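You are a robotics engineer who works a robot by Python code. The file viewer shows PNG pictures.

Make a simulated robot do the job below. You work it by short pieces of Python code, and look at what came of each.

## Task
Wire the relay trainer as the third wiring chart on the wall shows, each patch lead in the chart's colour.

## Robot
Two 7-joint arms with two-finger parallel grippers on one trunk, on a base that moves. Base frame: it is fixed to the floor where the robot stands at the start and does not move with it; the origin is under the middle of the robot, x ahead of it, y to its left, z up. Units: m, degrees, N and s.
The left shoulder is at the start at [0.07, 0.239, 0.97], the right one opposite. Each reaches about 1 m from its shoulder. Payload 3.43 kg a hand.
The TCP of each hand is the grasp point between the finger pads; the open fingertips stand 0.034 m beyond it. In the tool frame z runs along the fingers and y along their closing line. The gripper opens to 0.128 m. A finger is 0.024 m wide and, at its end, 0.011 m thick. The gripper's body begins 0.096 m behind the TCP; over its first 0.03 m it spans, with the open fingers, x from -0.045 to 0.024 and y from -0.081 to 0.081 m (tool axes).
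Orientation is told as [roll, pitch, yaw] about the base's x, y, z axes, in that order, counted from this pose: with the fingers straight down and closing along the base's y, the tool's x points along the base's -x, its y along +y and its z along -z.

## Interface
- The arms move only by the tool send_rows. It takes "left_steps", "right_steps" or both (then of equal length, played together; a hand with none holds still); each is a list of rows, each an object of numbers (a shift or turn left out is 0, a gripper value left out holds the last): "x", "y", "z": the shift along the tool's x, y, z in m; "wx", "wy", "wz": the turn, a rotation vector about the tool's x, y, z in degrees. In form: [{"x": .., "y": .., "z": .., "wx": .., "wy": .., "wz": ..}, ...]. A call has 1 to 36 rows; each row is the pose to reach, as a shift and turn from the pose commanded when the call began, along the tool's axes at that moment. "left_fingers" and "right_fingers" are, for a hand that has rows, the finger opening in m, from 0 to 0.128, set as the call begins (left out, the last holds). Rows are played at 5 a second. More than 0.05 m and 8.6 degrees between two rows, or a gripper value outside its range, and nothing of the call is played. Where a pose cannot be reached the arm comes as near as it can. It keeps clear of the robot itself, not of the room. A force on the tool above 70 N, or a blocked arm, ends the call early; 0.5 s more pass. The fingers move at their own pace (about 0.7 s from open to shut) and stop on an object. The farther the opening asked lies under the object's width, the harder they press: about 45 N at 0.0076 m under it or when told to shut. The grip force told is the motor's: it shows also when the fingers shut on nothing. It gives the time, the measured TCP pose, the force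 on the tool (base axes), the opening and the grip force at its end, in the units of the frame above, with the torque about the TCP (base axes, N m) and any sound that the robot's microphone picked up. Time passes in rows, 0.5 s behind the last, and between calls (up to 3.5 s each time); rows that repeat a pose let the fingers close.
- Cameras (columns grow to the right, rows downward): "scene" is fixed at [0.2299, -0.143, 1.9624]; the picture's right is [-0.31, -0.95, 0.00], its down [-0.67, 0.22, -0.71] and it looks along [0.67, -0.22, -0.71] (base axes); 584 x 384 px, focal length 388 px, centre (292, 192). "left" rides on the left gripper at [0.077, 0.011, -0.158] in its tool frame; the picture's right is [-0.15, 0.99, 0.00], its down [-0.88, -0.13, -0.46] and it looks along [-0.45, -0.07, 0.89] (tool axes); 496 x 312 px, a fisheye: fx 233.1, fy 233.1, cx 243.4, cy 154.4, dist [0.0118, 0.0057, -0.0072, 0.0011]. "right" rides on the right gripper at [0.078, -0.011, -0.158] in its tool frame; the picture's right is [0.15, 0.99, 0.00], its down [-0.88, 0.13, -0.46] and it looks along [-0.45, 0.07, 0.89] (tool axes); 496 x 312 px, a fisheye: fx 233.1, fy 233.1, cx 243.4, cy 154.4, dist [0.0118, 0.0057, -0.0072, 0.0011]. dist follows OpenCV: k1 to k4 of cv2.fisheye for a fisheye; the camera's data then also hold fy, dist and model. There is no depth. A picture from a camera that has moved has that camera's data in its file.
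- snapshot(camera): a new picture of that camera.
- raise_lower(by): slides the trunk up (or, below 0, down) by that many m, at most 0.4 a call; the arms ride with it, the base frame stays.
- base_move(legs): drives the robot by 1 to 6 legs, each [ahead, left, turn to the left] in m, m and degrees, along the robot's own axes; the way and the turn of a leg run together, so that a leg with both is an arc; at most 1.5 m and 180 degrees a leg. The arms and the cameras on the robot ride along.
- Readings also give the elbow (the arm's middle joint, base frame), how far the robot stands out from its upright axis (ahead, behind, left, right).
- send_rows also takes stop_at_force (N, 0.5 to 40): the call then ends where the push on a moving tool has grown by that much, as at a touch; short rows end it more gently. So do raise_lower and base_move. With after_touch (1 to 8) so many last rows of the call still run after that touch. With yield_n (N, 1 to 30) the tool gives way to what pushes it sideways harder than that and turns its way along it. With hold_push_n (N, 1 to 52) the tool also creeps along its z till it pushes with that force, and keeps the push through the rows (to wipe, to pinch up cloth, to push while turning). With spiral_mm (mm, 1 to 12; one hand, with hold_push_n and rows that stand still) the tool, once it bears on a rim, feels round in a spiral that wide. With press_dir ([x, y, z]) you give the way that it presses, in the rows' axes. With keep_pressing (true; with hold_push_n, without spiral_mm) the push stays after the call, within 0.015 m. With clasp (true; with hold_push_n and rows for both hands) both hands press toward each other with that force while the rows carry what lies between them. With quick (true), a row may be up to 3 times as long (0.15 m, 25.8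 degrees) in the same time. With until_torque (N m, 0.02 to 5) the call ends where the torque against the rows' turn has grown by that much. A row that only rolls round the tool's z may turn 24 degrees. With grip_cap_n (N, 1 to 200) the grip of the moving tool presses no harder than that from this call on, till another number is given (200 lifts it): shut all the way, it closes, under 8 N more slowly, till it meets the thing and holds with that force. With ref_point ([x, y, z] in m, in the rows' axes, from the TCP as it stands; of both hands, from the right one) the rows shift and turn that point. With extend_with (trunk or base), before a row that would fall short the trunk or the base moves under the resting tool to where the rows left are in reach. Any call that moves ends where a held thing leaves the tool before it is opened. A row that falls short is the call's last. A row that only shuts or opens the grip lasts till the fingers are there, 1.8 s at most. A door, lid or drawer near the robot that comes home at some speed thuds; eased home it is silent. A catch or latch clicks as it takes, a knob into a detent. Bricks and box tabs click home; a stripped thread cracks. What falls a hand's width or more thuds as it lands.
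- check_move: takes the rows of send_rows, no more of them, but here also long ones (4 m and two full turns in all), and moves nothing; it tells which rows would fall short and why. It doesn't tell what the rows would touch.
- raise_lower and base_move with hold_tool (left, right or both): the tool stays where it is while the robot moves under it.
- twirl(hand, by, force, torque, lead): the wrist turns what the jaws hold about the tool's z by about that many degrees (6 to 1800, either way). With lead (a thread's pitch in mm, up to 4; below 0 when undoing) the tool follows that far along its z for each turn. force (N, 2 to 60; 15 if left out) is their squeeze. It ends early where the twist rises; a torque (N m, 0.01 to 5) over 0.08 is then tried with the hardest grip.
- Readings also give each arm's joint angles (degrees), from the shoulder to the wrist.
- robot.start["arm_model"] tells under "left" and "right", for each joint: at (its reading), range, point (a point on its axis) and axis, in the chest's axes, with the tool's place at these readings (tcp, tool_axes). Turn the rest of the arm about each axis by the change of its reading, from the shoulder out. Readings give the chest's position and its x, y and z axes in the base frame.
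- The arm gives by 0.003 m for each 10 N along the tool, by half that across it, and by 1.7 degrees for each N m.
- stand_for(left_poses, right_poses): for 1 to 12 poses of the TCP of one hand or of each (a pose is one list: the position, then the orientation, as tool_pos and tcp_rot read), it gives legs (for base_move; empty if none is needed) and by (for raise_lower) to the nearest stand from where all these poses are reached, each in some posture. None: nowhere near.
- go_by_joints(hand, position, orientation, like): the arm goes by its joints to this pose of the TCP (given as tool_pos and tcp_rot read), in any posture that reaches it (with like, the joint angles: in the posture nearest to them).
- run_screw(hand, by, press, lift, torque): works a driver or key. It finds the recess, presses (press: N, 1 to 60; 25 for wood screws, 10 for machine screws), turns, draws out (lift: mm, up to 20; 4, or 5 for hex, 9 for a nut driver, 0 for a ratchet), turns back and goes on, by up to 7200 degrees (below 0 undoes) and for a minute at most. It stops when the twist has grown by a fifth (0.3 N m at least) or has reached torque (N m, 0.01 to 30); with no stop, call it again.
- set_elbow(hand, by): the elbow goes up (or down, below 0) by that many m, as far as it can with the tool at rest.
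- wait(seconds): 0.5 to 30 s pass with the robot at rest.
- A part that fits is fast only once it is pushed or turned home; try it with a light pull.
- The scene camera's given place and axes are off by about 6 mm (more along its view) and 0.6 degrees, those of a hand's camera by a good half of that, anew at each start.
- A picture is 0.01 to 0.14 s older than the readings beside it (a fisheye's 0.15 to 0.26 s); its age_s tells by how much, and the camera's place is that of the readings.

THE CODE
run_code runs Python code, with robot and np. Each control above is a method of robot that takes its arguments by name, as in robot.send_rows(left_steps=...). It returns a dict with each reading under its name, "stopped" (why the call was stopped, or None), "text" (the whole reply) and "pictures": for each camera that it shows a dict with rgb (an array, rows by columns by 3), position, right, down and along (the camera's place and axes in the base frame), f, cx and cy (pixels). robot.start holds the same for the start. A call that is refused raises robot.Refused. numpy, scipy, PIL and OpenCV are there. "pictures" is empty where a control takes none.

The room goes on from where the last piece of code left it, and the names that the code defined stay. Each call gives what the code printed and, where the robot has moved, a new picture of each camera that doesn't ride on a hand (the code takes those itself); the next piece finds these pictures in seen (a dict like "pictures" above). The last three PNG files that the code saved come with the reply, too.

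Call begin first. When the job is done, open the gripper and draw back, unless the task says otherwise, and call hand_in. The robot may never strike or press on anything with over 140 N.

Request:
begin()

```text
The code runs in /workdir/runs/start0.
time_s: 0.0
left_tool_pos: [0.6256, -0.0562, 1.1516]
left_tcp_rot: [0.0, 0.0, 0.0]
left_contact_force: [0.1, 0.1, 0.6]
left_wrist_torque: [-0.02, 0.02, -0.01]
left_opening: 0.128
left_finger_force: 0.1
left_joint angles: [129.1, -8.5, -96.5, 33.0, -57.3, 115.0, -133.3]
left_elbow: [0.3998, 0.1469, 1.2284]
right_tool_pos: [0.432, -0.4196, 1.1137]
right_tcp_rot: [0.1, 0.1, 0.0]
right_contact_force: [0.4, -0.6, 0.8]
right_wrist_torque: [-0.02, 0.0, 0.0]
right_opening: 0.1279
right_finger_force: 0.0
right_joint angles: [155.8, 58.3, -117.2, 98.3, -52.9, 115.3, -139.7]
right_elbow: [0.1871, -0.5883, 1.1895]
trunk travel left (down, up): [-0.45, 0.49]
robot x, y, heading: [0.0005, 0.0021, 0.1]
stands out: [0.685, 0.299, 0.306, 0.674]
chest position: [0.0034, -0.0022, 0.9696]
chest axes: [[1.0, 0.0, -0.0035], [0.0, 1.0, 0.0021], [0.0035, -0.0021, 1.0]]
at 0 s; pictures: scene
```

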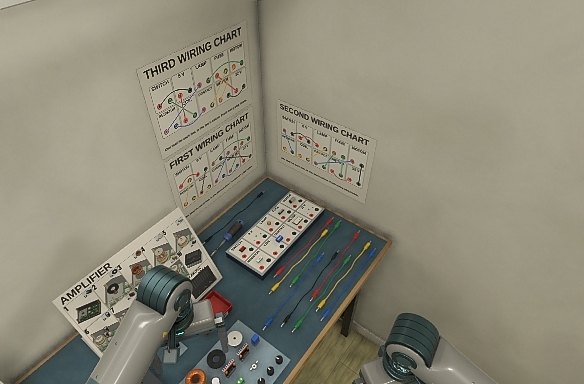

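```python
from PIL import Image
import cv2, json
print(robot.start.keys())
print(robot.start['arm_model'])
def save(p,name,s=1,crop=None):
    im=Image.fromarray(p['rgb'] if isinstance(p,dict) else p)
    if crop: im=im.crop(crop)
    if s!=1: im=im.resize((int(im.width*s),int(im.height*s)),Image.LANCZOS)
    im.save(name)
sc=robot.start['pictures']['scene']
print({k:v for k,v in sc.items() if k!='rgb'})
save(sc,'sc.png',3)
l=robot.snapshot(camera='left'); r=robot.snapshot(camera='right')
print(l['text'])
print({k:v for k,v in l['pictures']['left'].items() if k!='rgb'})
save(l['pictures']['left'],'l.png',2);save(r['pictures']['right'],'r.png',2)
```

```text
dict_keys(['stopped', 'text', 'time_s', 'left_tool_pos', 'left_tcp_rot', 'left_contact_force', 'left_wrist_torque', 'left_opening', 'left_finger_force', 'left_joint angles', 'left_elbow', 'right_tool_pos', 'right_tcp_rot', 'right_contact_force', 'right_wrist_torque', 'right_opening', 'right_finger_force', 'right_joint angles', 'right_elbow', 'trunk travel left (down, up)', 'robot x, y, heading', 'stands out', 'chest position', 'chest axes', 'pictures', 'arm_model'])
{'left': {'at': [129.05, -8.47, -96.49, 32.95, -57.32, 114.96, -133.33], 'range': [[-66.0, 170.0], [-23.0, 147.0], [-147.0, 147.0], [2.0, 144.0], [-164.0, 164.0], [-115.0, 115.0], [-172.0, 172.0]], 'point': [[0.0666, 0.1653, 0.0002], [0.0666, 0.2415, 0.0001], [0.165, 0.2227, 0.0806], [0.3933, 0.1469, 0.2625], [0.4749, 0.1004, 0.3247], [0.6168, -0.05, 0.4228], [0.6171, -0.0502, 0.3678]], 'axis': [[0.0, -1.0, 0.0021], [-0.6328, 0.0016, 0.7743], [-0.7659, 0.1459, -0.6262], [0.6416, 0.1102, -0.7591], [-0.62, 0.6572, -0.4286], [0.7266, 0.6871, 0.0025], [-0.0068, 0.0036, 1.0]], 'slides': [False, False, False, False, False, False, False], 'tcp': [0.6184, -0.0509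, 0.1868], 'tool_axes': [[-1.0, -0.0012, -0.0068], [-0.0012, 1.0, -0.0036], [0.0068, -0.0036, -1.0]]}, 'right': {'at': [155.76, 58.3, -117.2, 98.3, -52.94, 115.27, -139.69], 'range': [[-66.0, 170.0], [-23.0, 147.0], [-147.0, 147.0], [2.0, 144.0], [-164.0, 164.0], [-115.0, 115.0], [-172.0, 172.0]], 'point': [[0.0666, -0.1613, 0.0009], [0.0666, -0.2374, 0.0011], [0.0941, -0.3466, 0.063], [0.182, -0.5862, 0.2239], [0.2663, -0.5483, 0.288], [0.4236, -0.4141, 0.3862], [0.4239, -0.4143, 0.3312]], 'axis': [[0.0, -1.0, 0.0021], [0.9133, -0.0009, -0.4073], [0.214, -0.8498, 0.4816], [-0.6538, 0.2417, 0.717], [0.6873, 0.5861, 0.4291], [-0.6466, 0.7628, -0.0062], [0.006, -0.0031, -1.0]], 'slides': [False, False, False, False, False, False, False], 'tcp': [0.425, -0.4149, 0.1502], 'tool_axes': [[-1.0, 0.0004, -0.006], [0.0004, 1.0, -0.0031], [0.006, -0.0031, -1.0]]}}
{'position': array([ 0.2299, -0.143 ,  1.9624]), 'right': array([-0.3096, -0.9509,  0.    ]), 'down': array([-0.6716,  0.2187, -0.708 ]), 'along': array([ 0.6732, -0.2192, -0.7063]), 'f': 388.1, 'cx': 292.0, 'cy': 192.0, 'age_s': 0.049}
taken
{'position': array([ 0.547 , -0.0446,  1.3095]), 'right': array([1.447e-01, 9.895e-01, 2.000e-04]), 'down': array([ 0.8812, -0.1289,  0.4549]), 'along': array([ 0.4501, -0.0656, -0.8905]), 'f': 233.1, 'cx': 243.4, 'cy': 154.4, 'fy': 233.1, 'dist': array([ 0.0118,  0.0057, -0.0072,  0.0011]), 'model': 'fisheye', 'age_s': 0.195}
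at 0 s; pictures: sc.png, l.png, r.png
```

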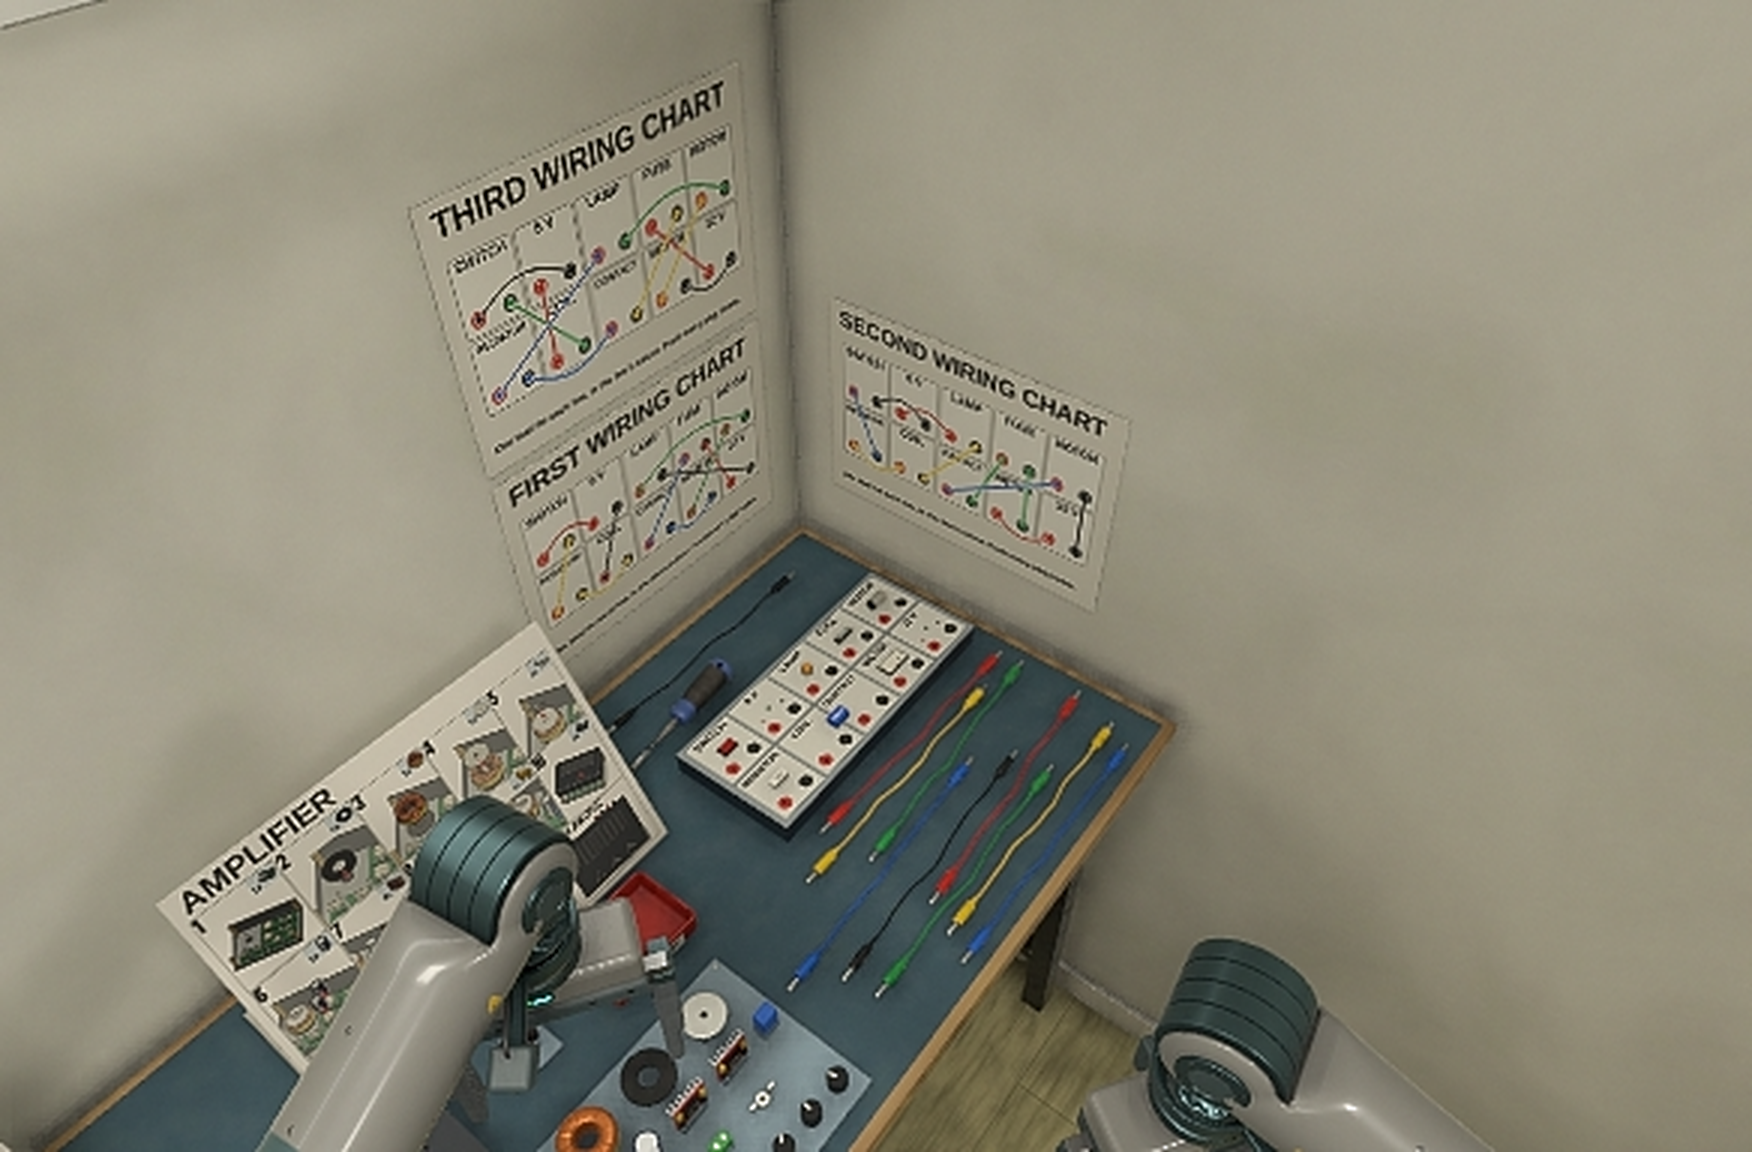

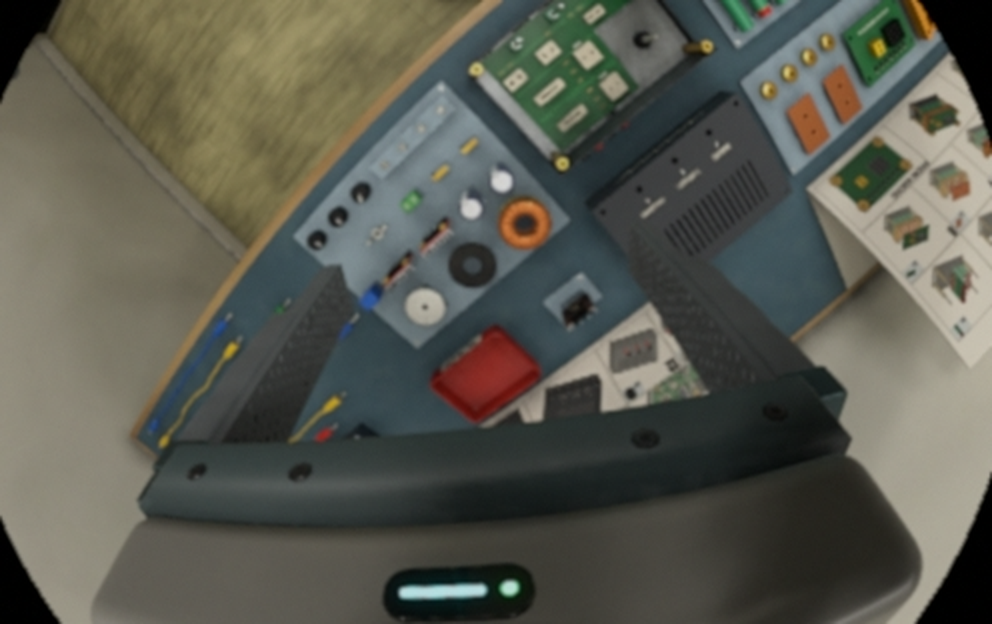

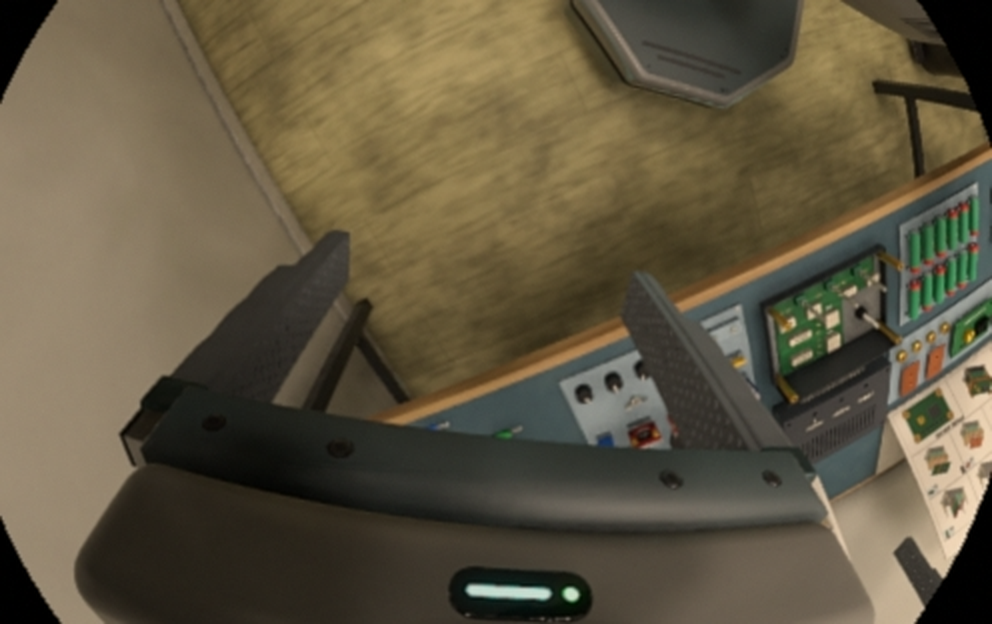

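```python
from scipy.spatial.transform import Rotation as Rot
R0=np.diag([-1.,1.,-1.])
def rpy2R(rpy): return Rot.from_euler('xyz',rpy,degrees=True).as_matrix()@R0
def R2rpy(R): return Rot.from_matrix(R@R0.T).as_euler('xyz',degrees=True)
def camR(p):
    M=np.array([p['right'],p['down'],p['along']],float).T
    u,s,vt=np.linalg.svd(M); return u@vt
def ray(p,u,v):
    if p.get('model')=='fisheye':
        K=np.array([[p['f'],0,p['cx']],[0,p['fy'],p['cy']],[0,0,1.]])
        x=(u-p['cx'])/p['f']; y=(v-p['cy'])/p['fy']; td=np.hypot(x,y); th=td; k=p['dist']
        for _ in range(20):
            th=td/(1+k[0]*th**2+k[1]*th**4+k[2]*th**6+k[3]*th**8)
        s=np.sin(th)/max(td,1e-9); d=np.array([x*s,y*s,np.cos(th)])
    else:
        d=np.array([(u-p['cx'])/p['f'],(v-p['cy'])/p['f'],1.]); d/=np.linalg.norm(d)
    return np.array(p['position'],float),camR(p)@d
def proj(p,X):
    X=np.asarray(X,float); c=(X-p['position'])@camR(p)
    if p.get('model')=='fisheye':
        r=np.hypot(c[...,0],c[...,1]); th=np.arctan2(r,c[...,2]); k=p['dist']
        td=th*(1+k[0]*th**2+k[1]*th**4+k[2]*th**6+k[3]*th**8); s=td/np.maximum(r,1e-12)
        return np.stack([p['cx']+p['f']*s*c[...,0],p['cy']+p['fy']*s*c[...,1]],-1)
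    return np.stack([p['cx']+p['f']*c[...,0]/c[...,2],p['cy']+p['f']*c[...,1]/c[...,2]],-1)
def tri(obs):
    A=np.zeros((3,3));b=np.zeros(3);rs=[]
    for p,u,v in obs:
        o,d=ray(p,u,v);M=np.eye(3)-np.outer(d,d);A+=M;b+=M@o;rs.append((o,M))
    X=np.linalg.solve(A,b)
    return X,[float(np.linalg.norm(M@(X-o))) for o,M in rs]
def onz(p,u,v,z):
    o,d=ray(p,u,v); return o+d*(z-o[2])/d[2]
np.set_printoptions(precision=4,suppress=True,linewidth=160)
L=l['pictures']['left'];Rr=r['pictures']['right']
print(tri([(sc,706/3,1013/3),(L,425/2,306/2)]))
print(tri([(sc,587/3,1130/3),(L,524/2,224/2)]))
print(tri([(sc,870/3,1080/3),(L,294/2,237/2),(Rr,559/2,380/2)]))
print(tri([(sc,1175/3,724/3),(L,132/2,436/2)]))
```

```text
(array([ 0.7547, -0.1411,  0.871 ]), [0.0010656368669272151, 0.0010656368669271622])
(array([ 0.6653, -0.0254,  0.9149]), [0.004800696569813337, 0.00480069656981332])
(array([ 0.6709, -0.2886,  0.81  ]), [0.009989700573226401, 0.004465627229886411, 0.005902752437138106])
(array([ 0.9641, -0.7716,  0.8134]), [0.0006448372548957321, 0.0006448372548958514])
at 0 s; pictures: none, as the robot has not moved
```

```python
for n,(u,v),z in [('front corner',(1175,724),.82),('back corner',(803,530),.82),('front edge',(870,1150),.82),('back edge',(50,1150),.82),
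 ('tr NL',(787,825),.85),('tr FL',(679,757),.85),('tr FR',(872,573),.85),('tr NR',(973,626),.85),('blue near',(968,955),.82),('blue far',(1122,750),.82),('blk',(612,725),.82),('blk2',(790,578),.82),('amp board top',(535,622),1.0),('amp board bot',(667,832),.83),('leg',(1033,1005),0)]:
    print(n,onz(sc,u/3,v/3,z))
save(sc,'a.png',8,(120,10,270,170))
save(sc,'b.png',6,(190,170,400,340))
```

```text
front corner [ 0.9592 -0.7679  0.82  ]
back corner [ 1.441  -0.4263  0.82  ]
front edge [ 0.602  -0.2583  0.82  ]
back edge [0.838  0.4667 0.82  ]
tr NL [ 0.9474 -0.2724  0.85  ]
tr FL [ 1.0763 -0.1761  0.85  ]
tr FR [ 1.2973 -0.4848  0.85  ]
tr NR [ 1.1639 -0.5794  0.85  ]
blue near [ 0.7544 -0.4151  0.82  ]
blue far [ 0.9437 -0.688   0.82  ]
blk [ 1.1724 -0.108   0.82  ]
blk2 [ 1.352  -0.3829  0.82  ]
amp board top [ 1.1963 -0.0539  1.    ]
amp board bot [ 0.9933 -0.1435  0.83  ]
leg [ 1.009  -0.6844  0.    ]
at 0 s; pictures: a.png, b.png
```

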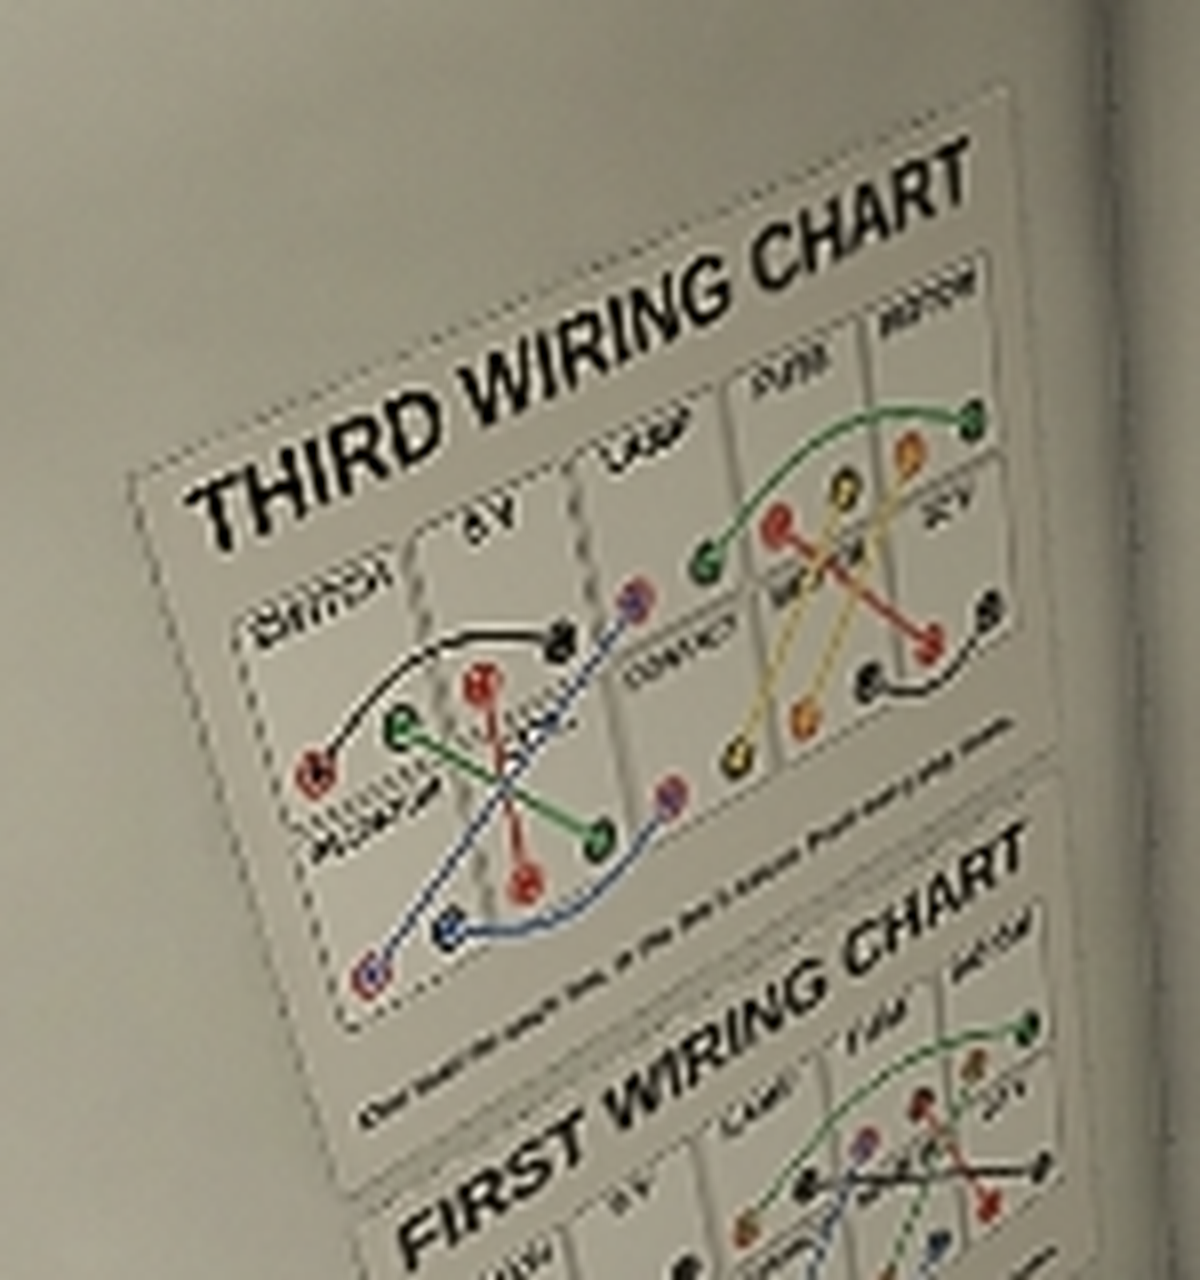

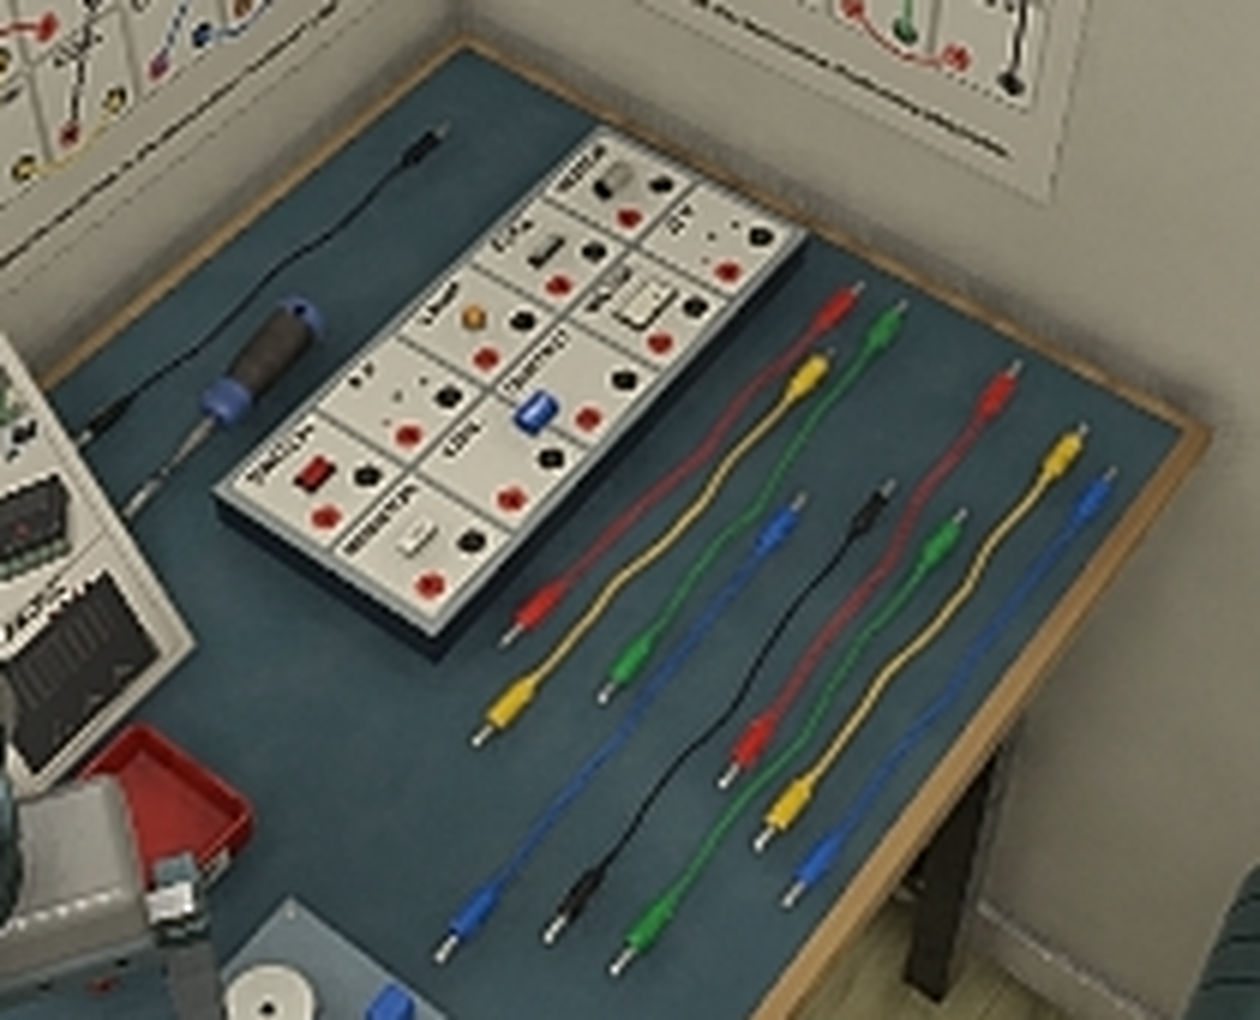

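```python
import time
AM=robot.start['arm_model']
S={k:v for k,v in robot.start.items()}
def upd(r):
    for k,v in r.items():
        if k not in('pictures',): S[k]=v
    return r
def fk_chest(h,q,full=False):
    m=AM[h]; R=np.eye(3); t=np.zeros(3); pts=[]; axs=[]
    for i in range(7):
        a=np.array(m['axis'][i]);a=a/np.linalg.norm(a);p=np.array(m['point'][i])
        pts.append(R@p+t); axs.append(R@a)
        an=np.radians(q[i]-m['at'][i]); K=np.array([[0,-a[2],a[1]],[a[2],0,-a[0]],[-a[1],a[0],0]])
        Ri=np.eye(3)+np.sin(an)*K+(1-np.cos(an))*K@K
        t=R@(p-Ri@p)+t; R=R@Ri
    P=R@np.array(m['tcp'])+t; T=R@np.array(m['tool_axes']).T
    return (P,T,np.array(pts),np.array(axs)) if full else (P,T)
def chest(): return np.array(S['chest position']),np.array(S['chest axes']).T
for h in('left','right'):
    P,T,pts,axs=fk_chest(h,S[h+'_joint angles'],True);c,C=chest()
    print(h,c+C@P,S[h+'_tool_pos'],R2rpy(C@T))
    P,T,pts,axs=fk_chest(h,[0]*7,True);print(P,T,pts,axs,sep='\n')
```

```text
left [ 0.6219 -0.0538  1.1544] [0.6256, -0.0562, 1.1516] [-0.0108 -0.1944  0.0351]
[ 0.0704  0.2393 -1.001 ]
[[-1.     -0.0001  0.0037]
 [-0.      1.     -0.002 ]
 [-0.0037 -0.002  -1.    ]]
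[[ 0.0666  0.1653  0.0002]
 [ 0.0666  0.2415  0.    ]
 [ 0.0671  0.2412 -0.1285]
 [ 0.1008  0.2405 -0.4282]
 [ 0.0686  0.2403 -0.5361]
 [ 0.0694  0.2398 -0.765 ]
 [ 0.0696  0.2398 -0.82  ]]
[[ 0.     -1.      0.0021]
 [ 1.     -0.      0.0036]
 [-0.0036  0.002   1.    ]
 [ 0.     -1.      0.002 ]
 [-0.0036  0.0021  1.    ]
 [ 0.0001 -1.      0.0021]
 [-0.0037  0.002   1.    ]]
right [ 0.4286 -0.4174  1.1177] [0.432, -0.4196, 1.1137] [-0.0492 -0.1369  0.0041]
[ 0.0703 -0.2396 -1.    ]
[[-1.     -0.0001  0.0034]
 [-0.0001  1.     -0.0021]
 [-0.0034 -0.0021 -1.    ]]
[[ 0.0666 -0.1613  0.0009]
 [ 0.0666 -0.2374  0.001 ]
 [ 0.0671 -0.2377 -0.1275]
 [ 0.1008 -0.2383 -0.4273]
 [ 0.0686 -0.2385 -0.5351]
 [ 0.0694 -0.2391 -0.764 ]
 [ 0.0696 -0.2392 -0.819 ]]
[[ 0.     -1.      0.0021]
 [-1.     -0.0001 -0.0036]
 [ 0.0035 -0.0022 -1.    ]
 [ 0.0001 -1.      0.0022]
 [ 0.0035 -0.0022 -1.    ]
 [ 0.0001 -1.      0.0021]
 [ 0.0034 -0.0021 -1.    ]]
at 0 s; pictures: none, as the robot has not moved
```

```python
from scipy.optimize import least_squares
def Rz(a): return Rot.from_euler('z',a,degrees=True).as_matrix()
BA=35.0; RB=Rz(BA)
def b2w(p): return RB@np.asarray(p,float)
def w2b(p): return np.asarray(p,float)@RB
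def toolR(az,tilt,cam):
    # az: bench azimuth in which fingers lean (0=+u, 90=+v); tilt from vertical; cam 'up' or 'down'
    hdir=b2w([np.cos(np.radians(az)),np.sin(np.radians(az)),0]);dn=np.array([0,0,-1.]);t=np.radians(tilt)
    z=np.sin(t)*hdir+np.cos(t)*dn; x=np.cos(t)*hdir-np.sin(t)*dn
    if cam=='down': x=-x
    return np.array([x,np.cross(z,x),z]).T
def ik(h,P,T,q0,c,C,it=80,marg=2):
    lo,hi=np.array(AM[h]['range']).T; lo=lo+marg;hi=hi-marg
    Pc=C.T@(P-c);Tc=C.T@T;q=np.clip(np.array(q0,float),lo,hi)
    for _ in range(it):
        p,t,pts,axs=fk_chest(h,q,True)
        e=np.r_[Pc-p,0.3*Rot.from_matrix(Tc@t.T).as_rotvec()]
        if np.linalg.norm(e)<2e-4: return q,np.linalg.norm(e)
        J=np.vstack([np.cross(axs,p-pts).T,0.3*axs.T])
        free=np.ones(7,bool)
        for k in range(3):
            Jf=J*free; dq=Jf.T@np.linalg.solve(Jf@Jf.T+1e-4*np.eye(6),e)
            bad=((q<=lo+1e-6)&(dq<0))|((q>=hi-1e-6)&(dq>0))
            if not bad.any():break
            free&=~bad
        dq=np.degrees(dq); m=np.abs(dq).max()
        if m>20:dq*=20/m
        q=np.clip(q+dq,lo,hi)
    return q,np.linalg.norm(e)
rng=np.random.default_rng(0)
def iks(h,P,T,c,C,n=25):
    lo,hi=np.array(AM[h]['range']).T;out=[]
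    for i in range(n):
        q,e=ik(h,P,T,lo+(hi-lo)*rng.random(7),c,C,it=40)
        if e<1e-3:
            el=c+C@fk_chest(h,q,True)[2][3]; out.append((np.min(np.minimum(q-lo,hi-q)),q,w2b(el)))
    return sorted(out,key=lambda x:-x[0])
tests={'Rplug near':([.38,-1.1,.845],toolR(-90,50,'up')),'Rplug far':([.58,-1.1,.845],toolR(-90,50,'up')),
'Lplug near':([.38,-.78,.845],toolR(90,50,'up')),'Lplug far':([.58,-.78,.845],toolR(90,50,'up')),'Lplug back':([.5,-.7,.845],toolR(140,50,'up')),
'ins L':([.63,-.78,.89],toolR(0,40,'down')),'ins R':([.71,-1.11,.89],toolR(-20,40,'down')),'rear':([.89,-1.07,.845],toolR(-90,50,'up'))}
t0=time.time()
for (u,v,hd,zc) in [(0.05,-.75,0,1.35),(0.0,-.7,-20,1.35)]:
    c=b2w([u,v,zc]);C=Rz(BA+hd);print(u,v,hd,zc)
    for n,(p,T) in tests.items():
        for h in('left','right'):
            o=iks(h,b2w(p),T,c,C,12)
            print('  ',n,h,len(o),*( (round(o[0][0]),o[0][1].round(),o[0][2].round(2)) if o else ()))
print(time.time()-t0)
```

```text
0.05 -0.75 0 1.35
   Rplug near left 2 12 [  13.  -11.  -62.   87. -150.   59.  -30.] [ 0.23 -0.62  0.95]
   Rplug near right 3 10 [-14. -13.  -0. 120. 117.  95.  74.] [ 0.05 -0.89  0.94]
   Rplug far left 8 11 [ 55. -12. -95.  54.  91. -28. 140.] [ 0.45 -0.63  1.11]
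   Rplug far right 6 15 [  72.   27. -122.   91.   58. -100.  -11.] [ 0.49 -1.16  1.22]
   Lplug near left 3 3 [  64.  -20. -125.   80.  -94.  109. -159.] [ 0.46 -0.68  1.16]
   Lplug near right 6 23 [   7.   39.  -51.  121. -119.   53.  -43.] [ 0.18 -1.24  1.01]
   Lplug far left 5 3 [  60.  -20. -109.   42.   60. -112.  -19.] [ 0.45 -0.69  1.15]
   Lplug far right 6 52 [ 40.  35. -71.  92. -88.  44. -58.] [ 0.36 -1.21  1.08]
   Lplug back left 3 15 [  70.   -5. -121.   58.  110. -100.   24.] [ 0.51 -0.57  1.19]
   Lplug back right 4 39 [  62.   16. -102.   74.  -56.   63. -101.] [ 0.49 -1.08  1.15]
   ins L left 5 26 [  77.    6. -121.  103.   29.  -79.  120.] [ 0.53 -0.49  1.24]
   ins L right 7 30 [  62.   21. -103.  109.   17.  -85.  101.] [ 0.48 -1.11  1.15]
   ins R left 0
   ins R right 4 41 [ 29.  43. -47. 102.  14. -74.  66.] [ 0.3  -1.26  1.08]
   rear left 0
   rear right 0
0.0 -0.7 -20 1.35
   Rplug near left 4 7 [  8. -16. -32.  88.  22. -64. 139.] [ 0.18 -0.65  0.95]
   Rplug near right 3 4 [  67.   21. -120.  103. -134.  110.  168.] [ 0.29 -1.19  1.18]
   Rplug far left 7 25 [ 46.   2. -65.  58.  69. -38. 144.] [ 0.44 -0.62  1.06]
   Rplug far right 5 22 [  71.    3. -119.   60. -127.   93.  143.] [ 0.36 -1.08  1.19]
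   Lplug near left 1 5 [  65.   -4. -116.   80.  -93.  110. -156.] [ 0.48 -0.68  1.16]
   Lplug near right 6 41 [  21.   22.  -52.  103. -107.   70.  -61.] [ 0.09 -1.13  0.98]
   Lplug far left 1 7 [  75.  -10. -140.   47.  102.  -95.  -11.] [ 0.48 -0.72  1.22]
   Lplug far right 5 30 [ 45.   7. -61.  60.  91. -68. 101.] [ 0.27 -1.08  1.06]
   Lplug back left 5 13 [  78.    9. -134.   64.  -53.   88. -157.] [ 0.55 -0.6   1.24]
   Lplug back right 4 8 [  55.  -15.  -78.   29.  -80.   95. -120.] [ 0.35 -0.93  1.13]
   ins L left 6 24 [ 17.   6. -31. 106. -17. -91.  48.] [ 0.29 -0.52  0.95]
   ins L right 3 6 [  62.    5.  -99.   89. -158.   69.  -99.] [ 0.34 -1.08  1.15]
   ins R left 5 5 [ 59. -18. -68.  30.  14. -55.  61.] [ 0.41 -0.77  1.16]
   ins R right 3 46 [ 68.  23. -97.  72.  33. -51.  75.] [ 0.29 -1.2   1.2 ]
   rear left 0
   rear right 0
13.368493795394897
at 0 s; pictures: none, as the robot has not moved
```

```python
def fkb(h,Q):
    m=AM[h];N=len(Q);R=np.tile(np.eye(3),(N,1,1));t=np.zeros((N,3));pts=np.zeros((N,7,3));axs=np.zeros((N,7,3))
    for i in range(7):
        a=np.array(m['axis'][i]);a=a/np.linalg.norm(a);p=np.array(m['point'][i])
        pts[:,i]=R@p+t;axs[:,i]=R@a
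        an=np.radians(Q[:,i]-m['at'][i])[:,None,None];K=np.array([[0,-a[2],a[1]],[a[2],0,-a[0]],[-a[1],a[0],0]])
        Ri=np.eye(3)+np.sin(an)*K+(1-np.cos(an))*(K@K)
        t=np.einsum('nij,nj->ni',R,p-Ri@p)+t;R=R@Ri
    return R@np.array(m['tcp'])+t,R@np.array(m['tool_axes']).T,pts,axs
def ikb(h,Pc,Tc,Q,it=40,cen=0.3):
    lo,hi=np.array(AM[h]['range']).T;Q=Q.copy();mid=(lo+hi)/2;half=(hi-lo)/2
    for k in range(it):
        p,t,pts,axs=fkb(h,Q)
        e=np.c_[Pc-p,0.3*Rot.from_matrix(Tc@t.transpose(0,2,1)).as_rotvec()]
        J=np.concatenate([np.cross(axs,p[:,None]-pts),0.3*axs],2).transpose(0,2,1)
        Jp=J.transpose(0,2,1)@np.linalg.inv(J@J.transpose(0,2,1)+2e-4*np.eye(6))
        dq=np.einsum('nij,nj->ni',Jp,e)
        if k<it-6 and cen:
            g=cen*(np.exp(-(Q-lo)/15)-np.exp(-(hi-Q)/15))
            dq+=g-np.einsum('nij,nj->ni',Jp@J,g)
        dq=np.degrees(dq);dq*=np.minimum(1,25/np.maximum(np.abs(dq).max(1,keepdims=True),1e-9))
        Q=np.clip(Q+dq,lo,hi)
    p,t,pts,axs=fkb(h,Q)
    e=np.linalg.norm(np.c_[Pc-p,0.3*Rot.from_matrix(Tc@t.transpose(0,2,1)).as_rotvec()],axis=1)
    return Q,e,pts,np.minimum(Q-lo,hi-Q).min(1)
def evalst(h,tests,c,C,n=16,verbose=False):
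    lo,hi=np.array(AM[h]['range']).T
    Pc=np.repeat([C.T@(b2w(p)-c) for p,T in tests.values()],n,0);Tc=np.repeat([C.T@T for p,T in tests.values()],n,0)
    Q=lo+(hi-lo)*(0.1+0.8*rng.random((len(Pc),7)))
    Q,e,pts,mg=ikb(h,Pc,Tc,Q)
    el=w2b(c+pts[:,3]@C.T)
    ok=(e<1e-3)&(el[:,1]>-1.08)&(el[:,2]>1.0)
    mg=np.where(ok,mg,-1).reshape(-1,n);b=mg.argmax(1)
    if verbose:
        for i,k in enumerate(tests): j=i*n+b[i]; print('  ',k,round(mg[i,b[i]]),Q[j].round(),el[j].round(2))
    return mg.max(1).round().astype(int)
t0=time.time()
print(list(tests))
for hd in(-30,-50,-70,-90):
  for v in(-.5,-.62,-.75):
    for zc in(1.2,1.38):
        c=b2w([0.03,v,zc]);C=Rz(BA+hd)
        print(hd,v,zc,evalst('left',tests,c,C),evalst('right',tests,c,C))
print(time.time()-t0)
```

```text
['Rplug near', 'Rplug far', 'Lplug near', 'Lplug far', 'Lplug back', 'ins L', 'ins R', 'rear']
-30 -0.5 1.2 [14 16  4 -1 14 27 -1 -1] [-1 26 -1 42 18 40 48 -1]
-30 -0.5 1.38 [ 8 -1 -1 -1 11 25 -1 -1] [16 28 55 28 -1 39 35 -1]
-30 -0.62 1.2 [29 29 15 10 19 25 15 -1] [-1 -1 -1  0 16 29 -1 -1]
-30 -0.62 1.38 [26 27 13 11 22 24 -1 -1] [-1 23 43 26 -1 28 29 -1]
-30 -0.75 1.2 [22 32 20 14 19  9 33 -1] [-1 -1 -1 -1  3 -1 -1 -1]
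-30 -0.75 1.38 [42 40 18 16 23 25 31 -1] [-1 14 -1 15 -1 14 -1 -1]
-50 -0.5 1.2 [38 41 15  9 23 22 26 -1] [21  7 41  4 -1 18 -1 -1]
-50 -0.5 1.38 [33 29 15 11 27 22 -1 -1] [25 -1 34 -1 -1 16 -1 -1]
-50 -0.62 1.2 [28 38 21 13 23 10 39 22] [-1  4  2  6 -1  8 13 -1]
-50 -0.62 1.38 [46 31 21 17 31 17 38 -1] [16 -1 30 -1 -1  8 -1 -1]
-50 -0.75 1.2 [ 9 25 15 13 21 -1 36 54] [-1 -1 -1 -1 -1 -1 -1 -1]
-50 -0.75 1.38 [32 44 23 19 32 16 43 -1] [-1 -1 20 -1 -1 -1  1 -1]
-70 -0.5 1.2 [33 26 20 12 26 12 35 22] [15 -1 16 -1 -1 -1 -1 -1]
-70 -0.5 1.38 [54 52 23 18 31 17 50 -1] [ 8 -1  7 -1 -1 -1 -1 -1]
-70 -0.62 1.2 [14 31 20 12 26 -1 30 55] [ 5 -1 12 -1 -1 -1 -1 -1]
-70 -0.62 1.38 [36 52 27 24 40 17 42 -1] [ 7 -1  9 -1 -1 -1 -1 -1]
-70 -0.75 1.2 [-1 17  2  5 19 -1 26 69] [-1 -1 -1 -1 -1 -1 -1 -1]
-70 -0.75 1.38 [23 39 26 24 41 10 42 40] [ 3 -1  5 -1 -1 -1 -1 -1]
-90 -0.5 1.2 [19 37 18 22 32  2 32 46] [-1 -1 -1 -1 -1 -1 -1 -1]
-90 -0.5 1.38 [41 58 30 24 42 21 50 -1] [-1 -1 -1 -1 -1 -1 -1 -1]
-90 -0.62 1.2 [ 3 22  8 17 23 -1 33 43] [-1 -1 -1 -1 -1 -1 -1 -1]
-90 -0.62 1.38 [27 44 31 23 41 13 17 29] [-1 -1 -1 -1 -1 -1 -1 -1]
-90 -0.75 1.2 [-1 13 -1 15 19 -1 16 42] [-1 -1 -1 -1 -1 -1 -1 -1]
-90 -0.75 1.38 [18 35 20 37 10 11 33 44] [-1 -1 -1 -1 -1 -1 -1 -1]
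6.712377071380615
at 0 s; pictures: none, as the robot has not moved
```

```python
def pose(h): return np.array(S[h+'_tool_pos'],float),rpy2R(S[h+'_tcp_rot'])
def mkrows(h,way,step=0.035,ang=7.0,hold=0):
    P0,T0=pose(h);rows=[];Pa,Ta=P0,T0
    for P,T in way:
        P=np.asarray(P,float); T=Ta if T is None else T
        rv=Rot.from_matrix(Ta.T@T).as_rotvec()
        n=int(max(1,np.ceil(np.linalg.norm(P-Pa)/step),np.ceil(np.degrees(np.linalg.norm(rv))/ang)))
        for i in range(1,n+1):
            p=Pa+(P-Pa)*i/n;t=Ta@Rot.from_rotvec(rv*i/n).as_matrix()
            d=T0.T@(p-P0);w=Rot.from_matrix(T0.T@t).as_rotvec(degrees=True)
            rows.append(dict(zip(('x','y','z','wx','wy','wz'),map(float,np.r_[d,w]))))
        Pa,Ta=P,T
    return rows+[rows[-1]]*hold
def st(h='left'):
    P,T=pose(h)
    print(h,'t',S['time_s'],'b',w2b(P),'rpy',S[h+'_tcp_rot'],'F',w2b(S[h+'_contact_force']).round(1),'op',S[h+'_opening'],'gf',S[h+'_finger_force'],'q',S[h+'_joint angles'],'el',w2b(S[h+'_elbow']).round(2),'stop',S.get('stopped'))
def snap(h): return robot.snapshot(camera=h)['pictures'][h]
def ortho(p,u0,u1,v0,v1,z,res=0.001):
    us=np.arange(u1,u0,-res);vs=np.arange(v1,v0,-res)
    V,U=np.meshgrid(vs,us);X=np.stack([U,V,np.full_like(U,z)],-1)@RB.T
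    uv=proj(p,X).astype(np.float32)
    return cv2.remap(p['rgb'],uv[...,0],uv[...,1],cv2.INTER_CUBIC)
save(ortho(Rr,-0.8,0.8,-1.4,0.6,0,0.002),'a.png')
save(ortho(sc,0.3,1.0,-1.25,-0.3,0.82,0.0007),'b.png')
for uv in[(725,105),(640,90),(575,5),(795,60)]: print([onz(Rr,uv[0]/2,uv[1]/2,z).round(3) for z in(0.1,0.2,0.3)])
```

```text
[array([0.261, 0.191, 0.1  ]), array([0.269, 0.138, 0.2  ]), array([0.277, 0.085, 0.3  ])]
[array([ 0.286, -0.053,  0.1  ]), array([ 0.292, -0.085,  0.2  ]), array([ 0.298, -0.117,  0.3  ])]
[array([ 0.11 , -0.252,  0.1  ]), array([ 0.131, -0.267,  0.2  ]), array([ 0.152, -0.283,  0.3  ])]
[array([0.067, 0.383, 0.1  ]), array([0.091, 0.314, 0.2  ]), array([0.116, 0.244, 0.3  ])]
at 0 s; pictures: a.png, b.png
```

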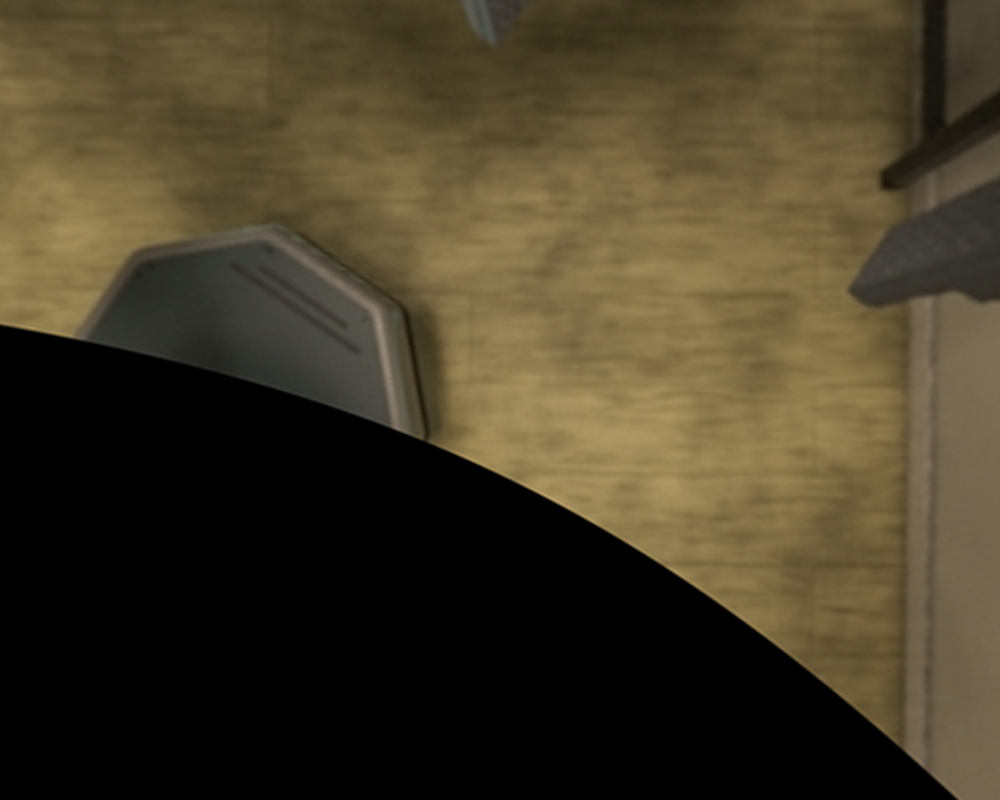

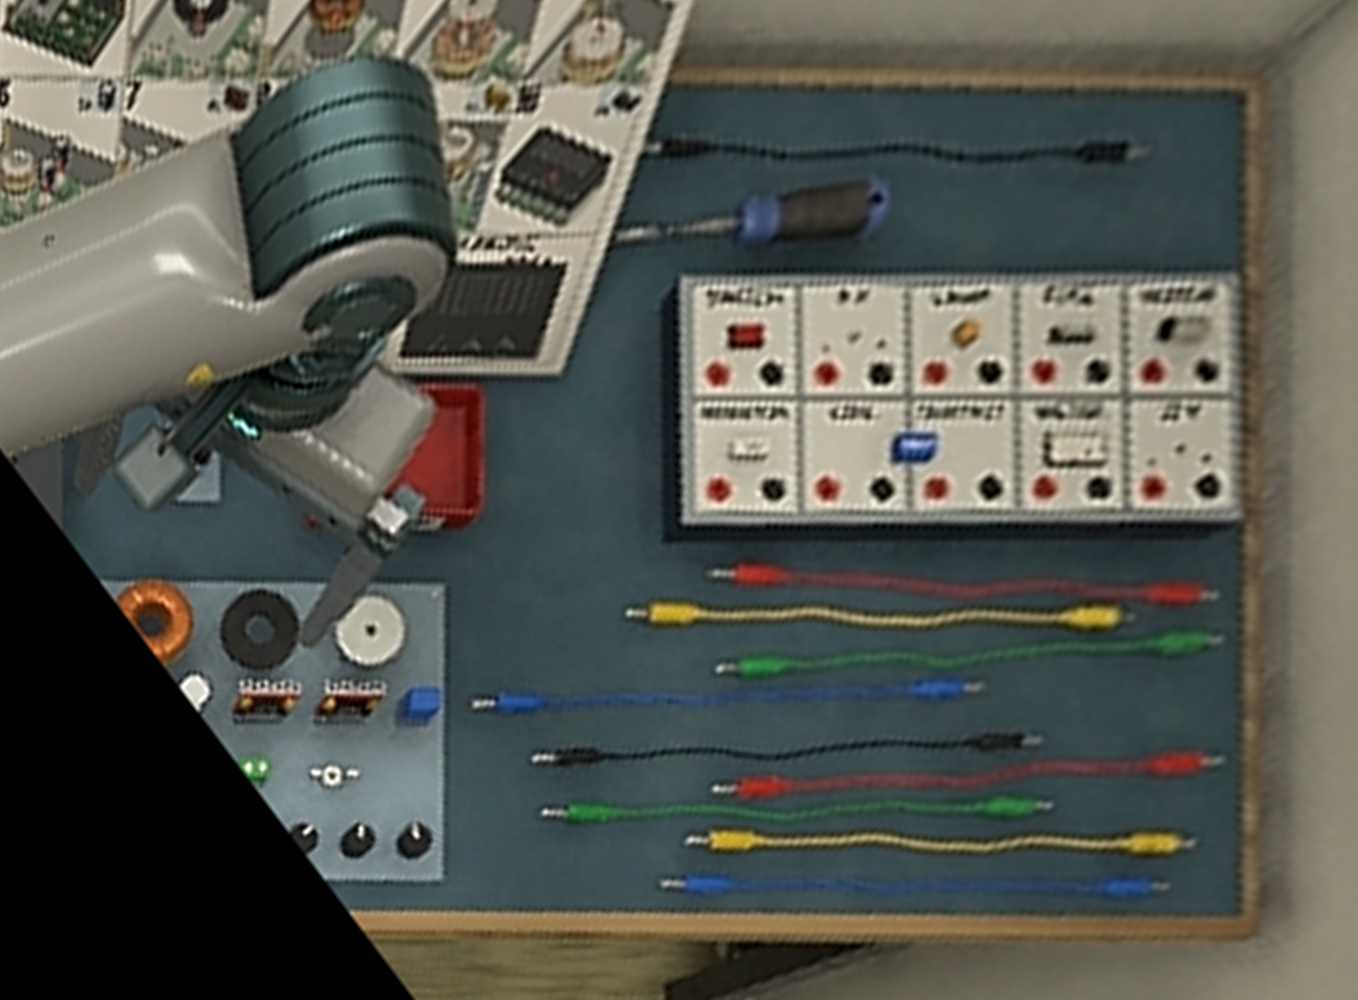

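```python
upd(robot.raise_lower(by=0.3)); st('left'); st('right'); print(S['chest position'],S['stands out'])
def goq(h,q):
    c,C=chest();P,T=fk_chest(h,q);P=c+C@P;T=C@T
    return upd(robot.go_by_joints(hand=h,position=[float(x) for x in P],orientation=[float(x) for x in R2rpy(T)],like=[float(x) for x in q]))
c,C=chest()
T=rpy2R([-15,0,0])@Rot.from_euler('z',90,degrees=True).as_matrix()
print(T)
for q in iks('right',np.array([0.25,-0.5,0.95]),T,c,C,20): print(round(q[0]),q[1].round(),q[2])
```

```text
left t 4.4 b [ 0.4823 -0.4062  1.4511] rpy [0.1, 0.1, 0.0] F [0.2 0.5 0.1] op 0.128 gf 0.2 q [129.1, -8.4, -96.6, 33.2, -57.1, 115.0, -133.2] el [ 0.41 -0.11  1.53] stop None
right t 4.4 b [ 0.1127 -0.5925  1.4138] rpy [0.1, 0.1, 0.0] F [ 0.9 -0.3 -0.8] op 0.1279 gf 0.0 q [155.8, 58.4, -117.2, 98.4, -52.8, 115.3, -139.6] el [-0.18 -0.59  1.49] stop None
[0.0052, -0.0021, 1.2687] [0.685, 0.299, 0.305, 0.675]
[[-0.      1.      0.    ]
 [ 0.9659  0.     -0.2588]
 [-0.2588 -0.     -0.9659]]
at 4 s; pictures: scene
```

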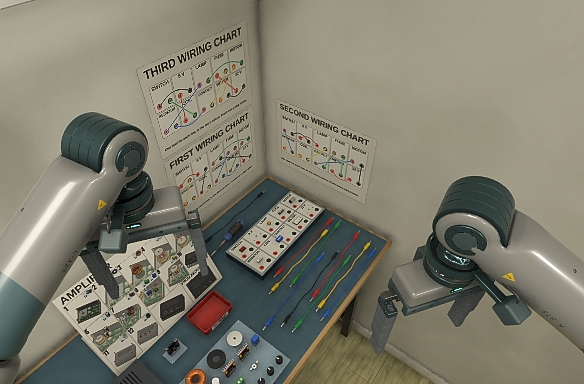

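```python
def show(h,q):
    c,C=chest();P,T,pts,_=fk_chest(h,q,True);print('tcp',c+C@P,'b',w2b(c+C@P),'el',c+C@pts[3],'\n',C@T)
show('right',[20,35,-10,70,0,-60,90]);show('right',[20,35,-10,70,0,-60,-90]);show('right',[-25,12,0,75,0,-40,0])
P,T=pose('right')
r_=upd(robot.send_rows(right_steps=mkrows('right',[(P+[-0.1,-0.25,-0.25],T)]),right_fingers=0.02));st('right')
p=snap('right');save(p,'r.png',2)
```

```text
tcp [ 0.6612 -0.6482  0.7402] b [ 0.1698 -0.9102  0.7402] el [ 0.2232 -0.4806  0.9471] 
 [[ 0.0299  0.8964  0.4424]
 [ 0.8068  0.2397 -0.5401]
 [-0.5901  0.373  -0.716 ]]
tcp [ 0.6612 -0.6482  0.7402] b [ 0.1699 -0.9102  0.7402] el [ 0.2232 -0.4806  0.9471] 
 [[-0.0299 -0.8964  0.4424]
 [-0.8068 -0.2397 -0.5401]
 [ 0.5901 -0.373  -0.716 ]]
tcp [ 0.205  -0.3934  0.4078] b [-0.0577 -0.4398  0.4078] el [-0.0757 -0.3285  0.8753] 
 [[-0.9796 -0.088   0.181 ]
 [-0.1193  0.9782 -0.1701]
 [-0.1621 -0.1883 -0.9687]]
right t 7.0 b [ 0.0167 -0.658   1.3021] rpy [0.2, 0.2, -0.1] F [1.5 0.3 0.5] op 0.02 gf 0.0 q [169.5, 76.7, -136.2, 108.2, -64.9, 115.7, -149.5] el [-0.28 -0.6   1.38] stop None
at 7 s; pictures: scene, r.png
```

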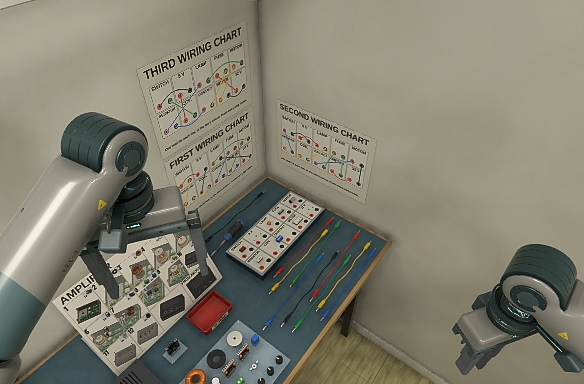

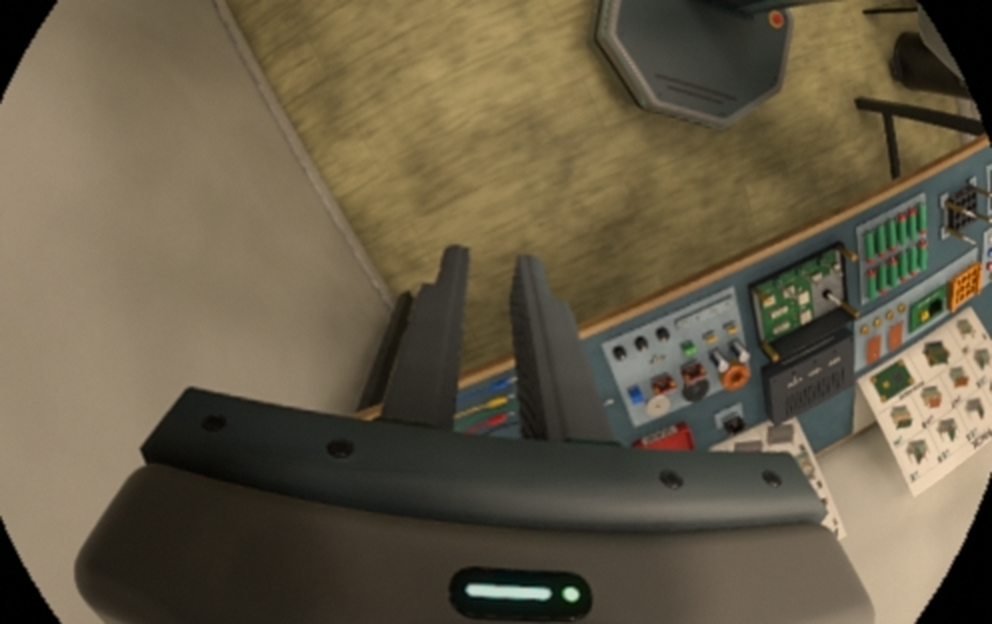

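```python
q=[-15,45,0,80,0,-50,0];show('right',q)
try:
    r_=goq('right',q);st('right')
except robot.Refused as e: print(e)
p=snap('right');save(p,'r.png',2)
```

```text
tcp [ 0.3995 -0.7513  0.6511] b [-0.1037 -0.8445  0.6511] el [ 0.0247 -0.5428  0.9673] 
 [[-0.928  -0.1829  0.3246]
 [-0.3535  0.7074 -0.6121]
 [-0.1176 -0.6828 -0.7211]]
right t 17.3 b [-0.1027 -0.8425  0.6514] rpy [-43.2, -6.8, 20.8] F [ 0.5  0.3 -0.9] op 0.02 gf 0.0 q [-15.4, 44.5, 1.0, 80.8, -0.1, -50.5, -0.7] el [-0.29 -0.45  0.97] stop None
at 17 s; pictures: scene, r.png
```

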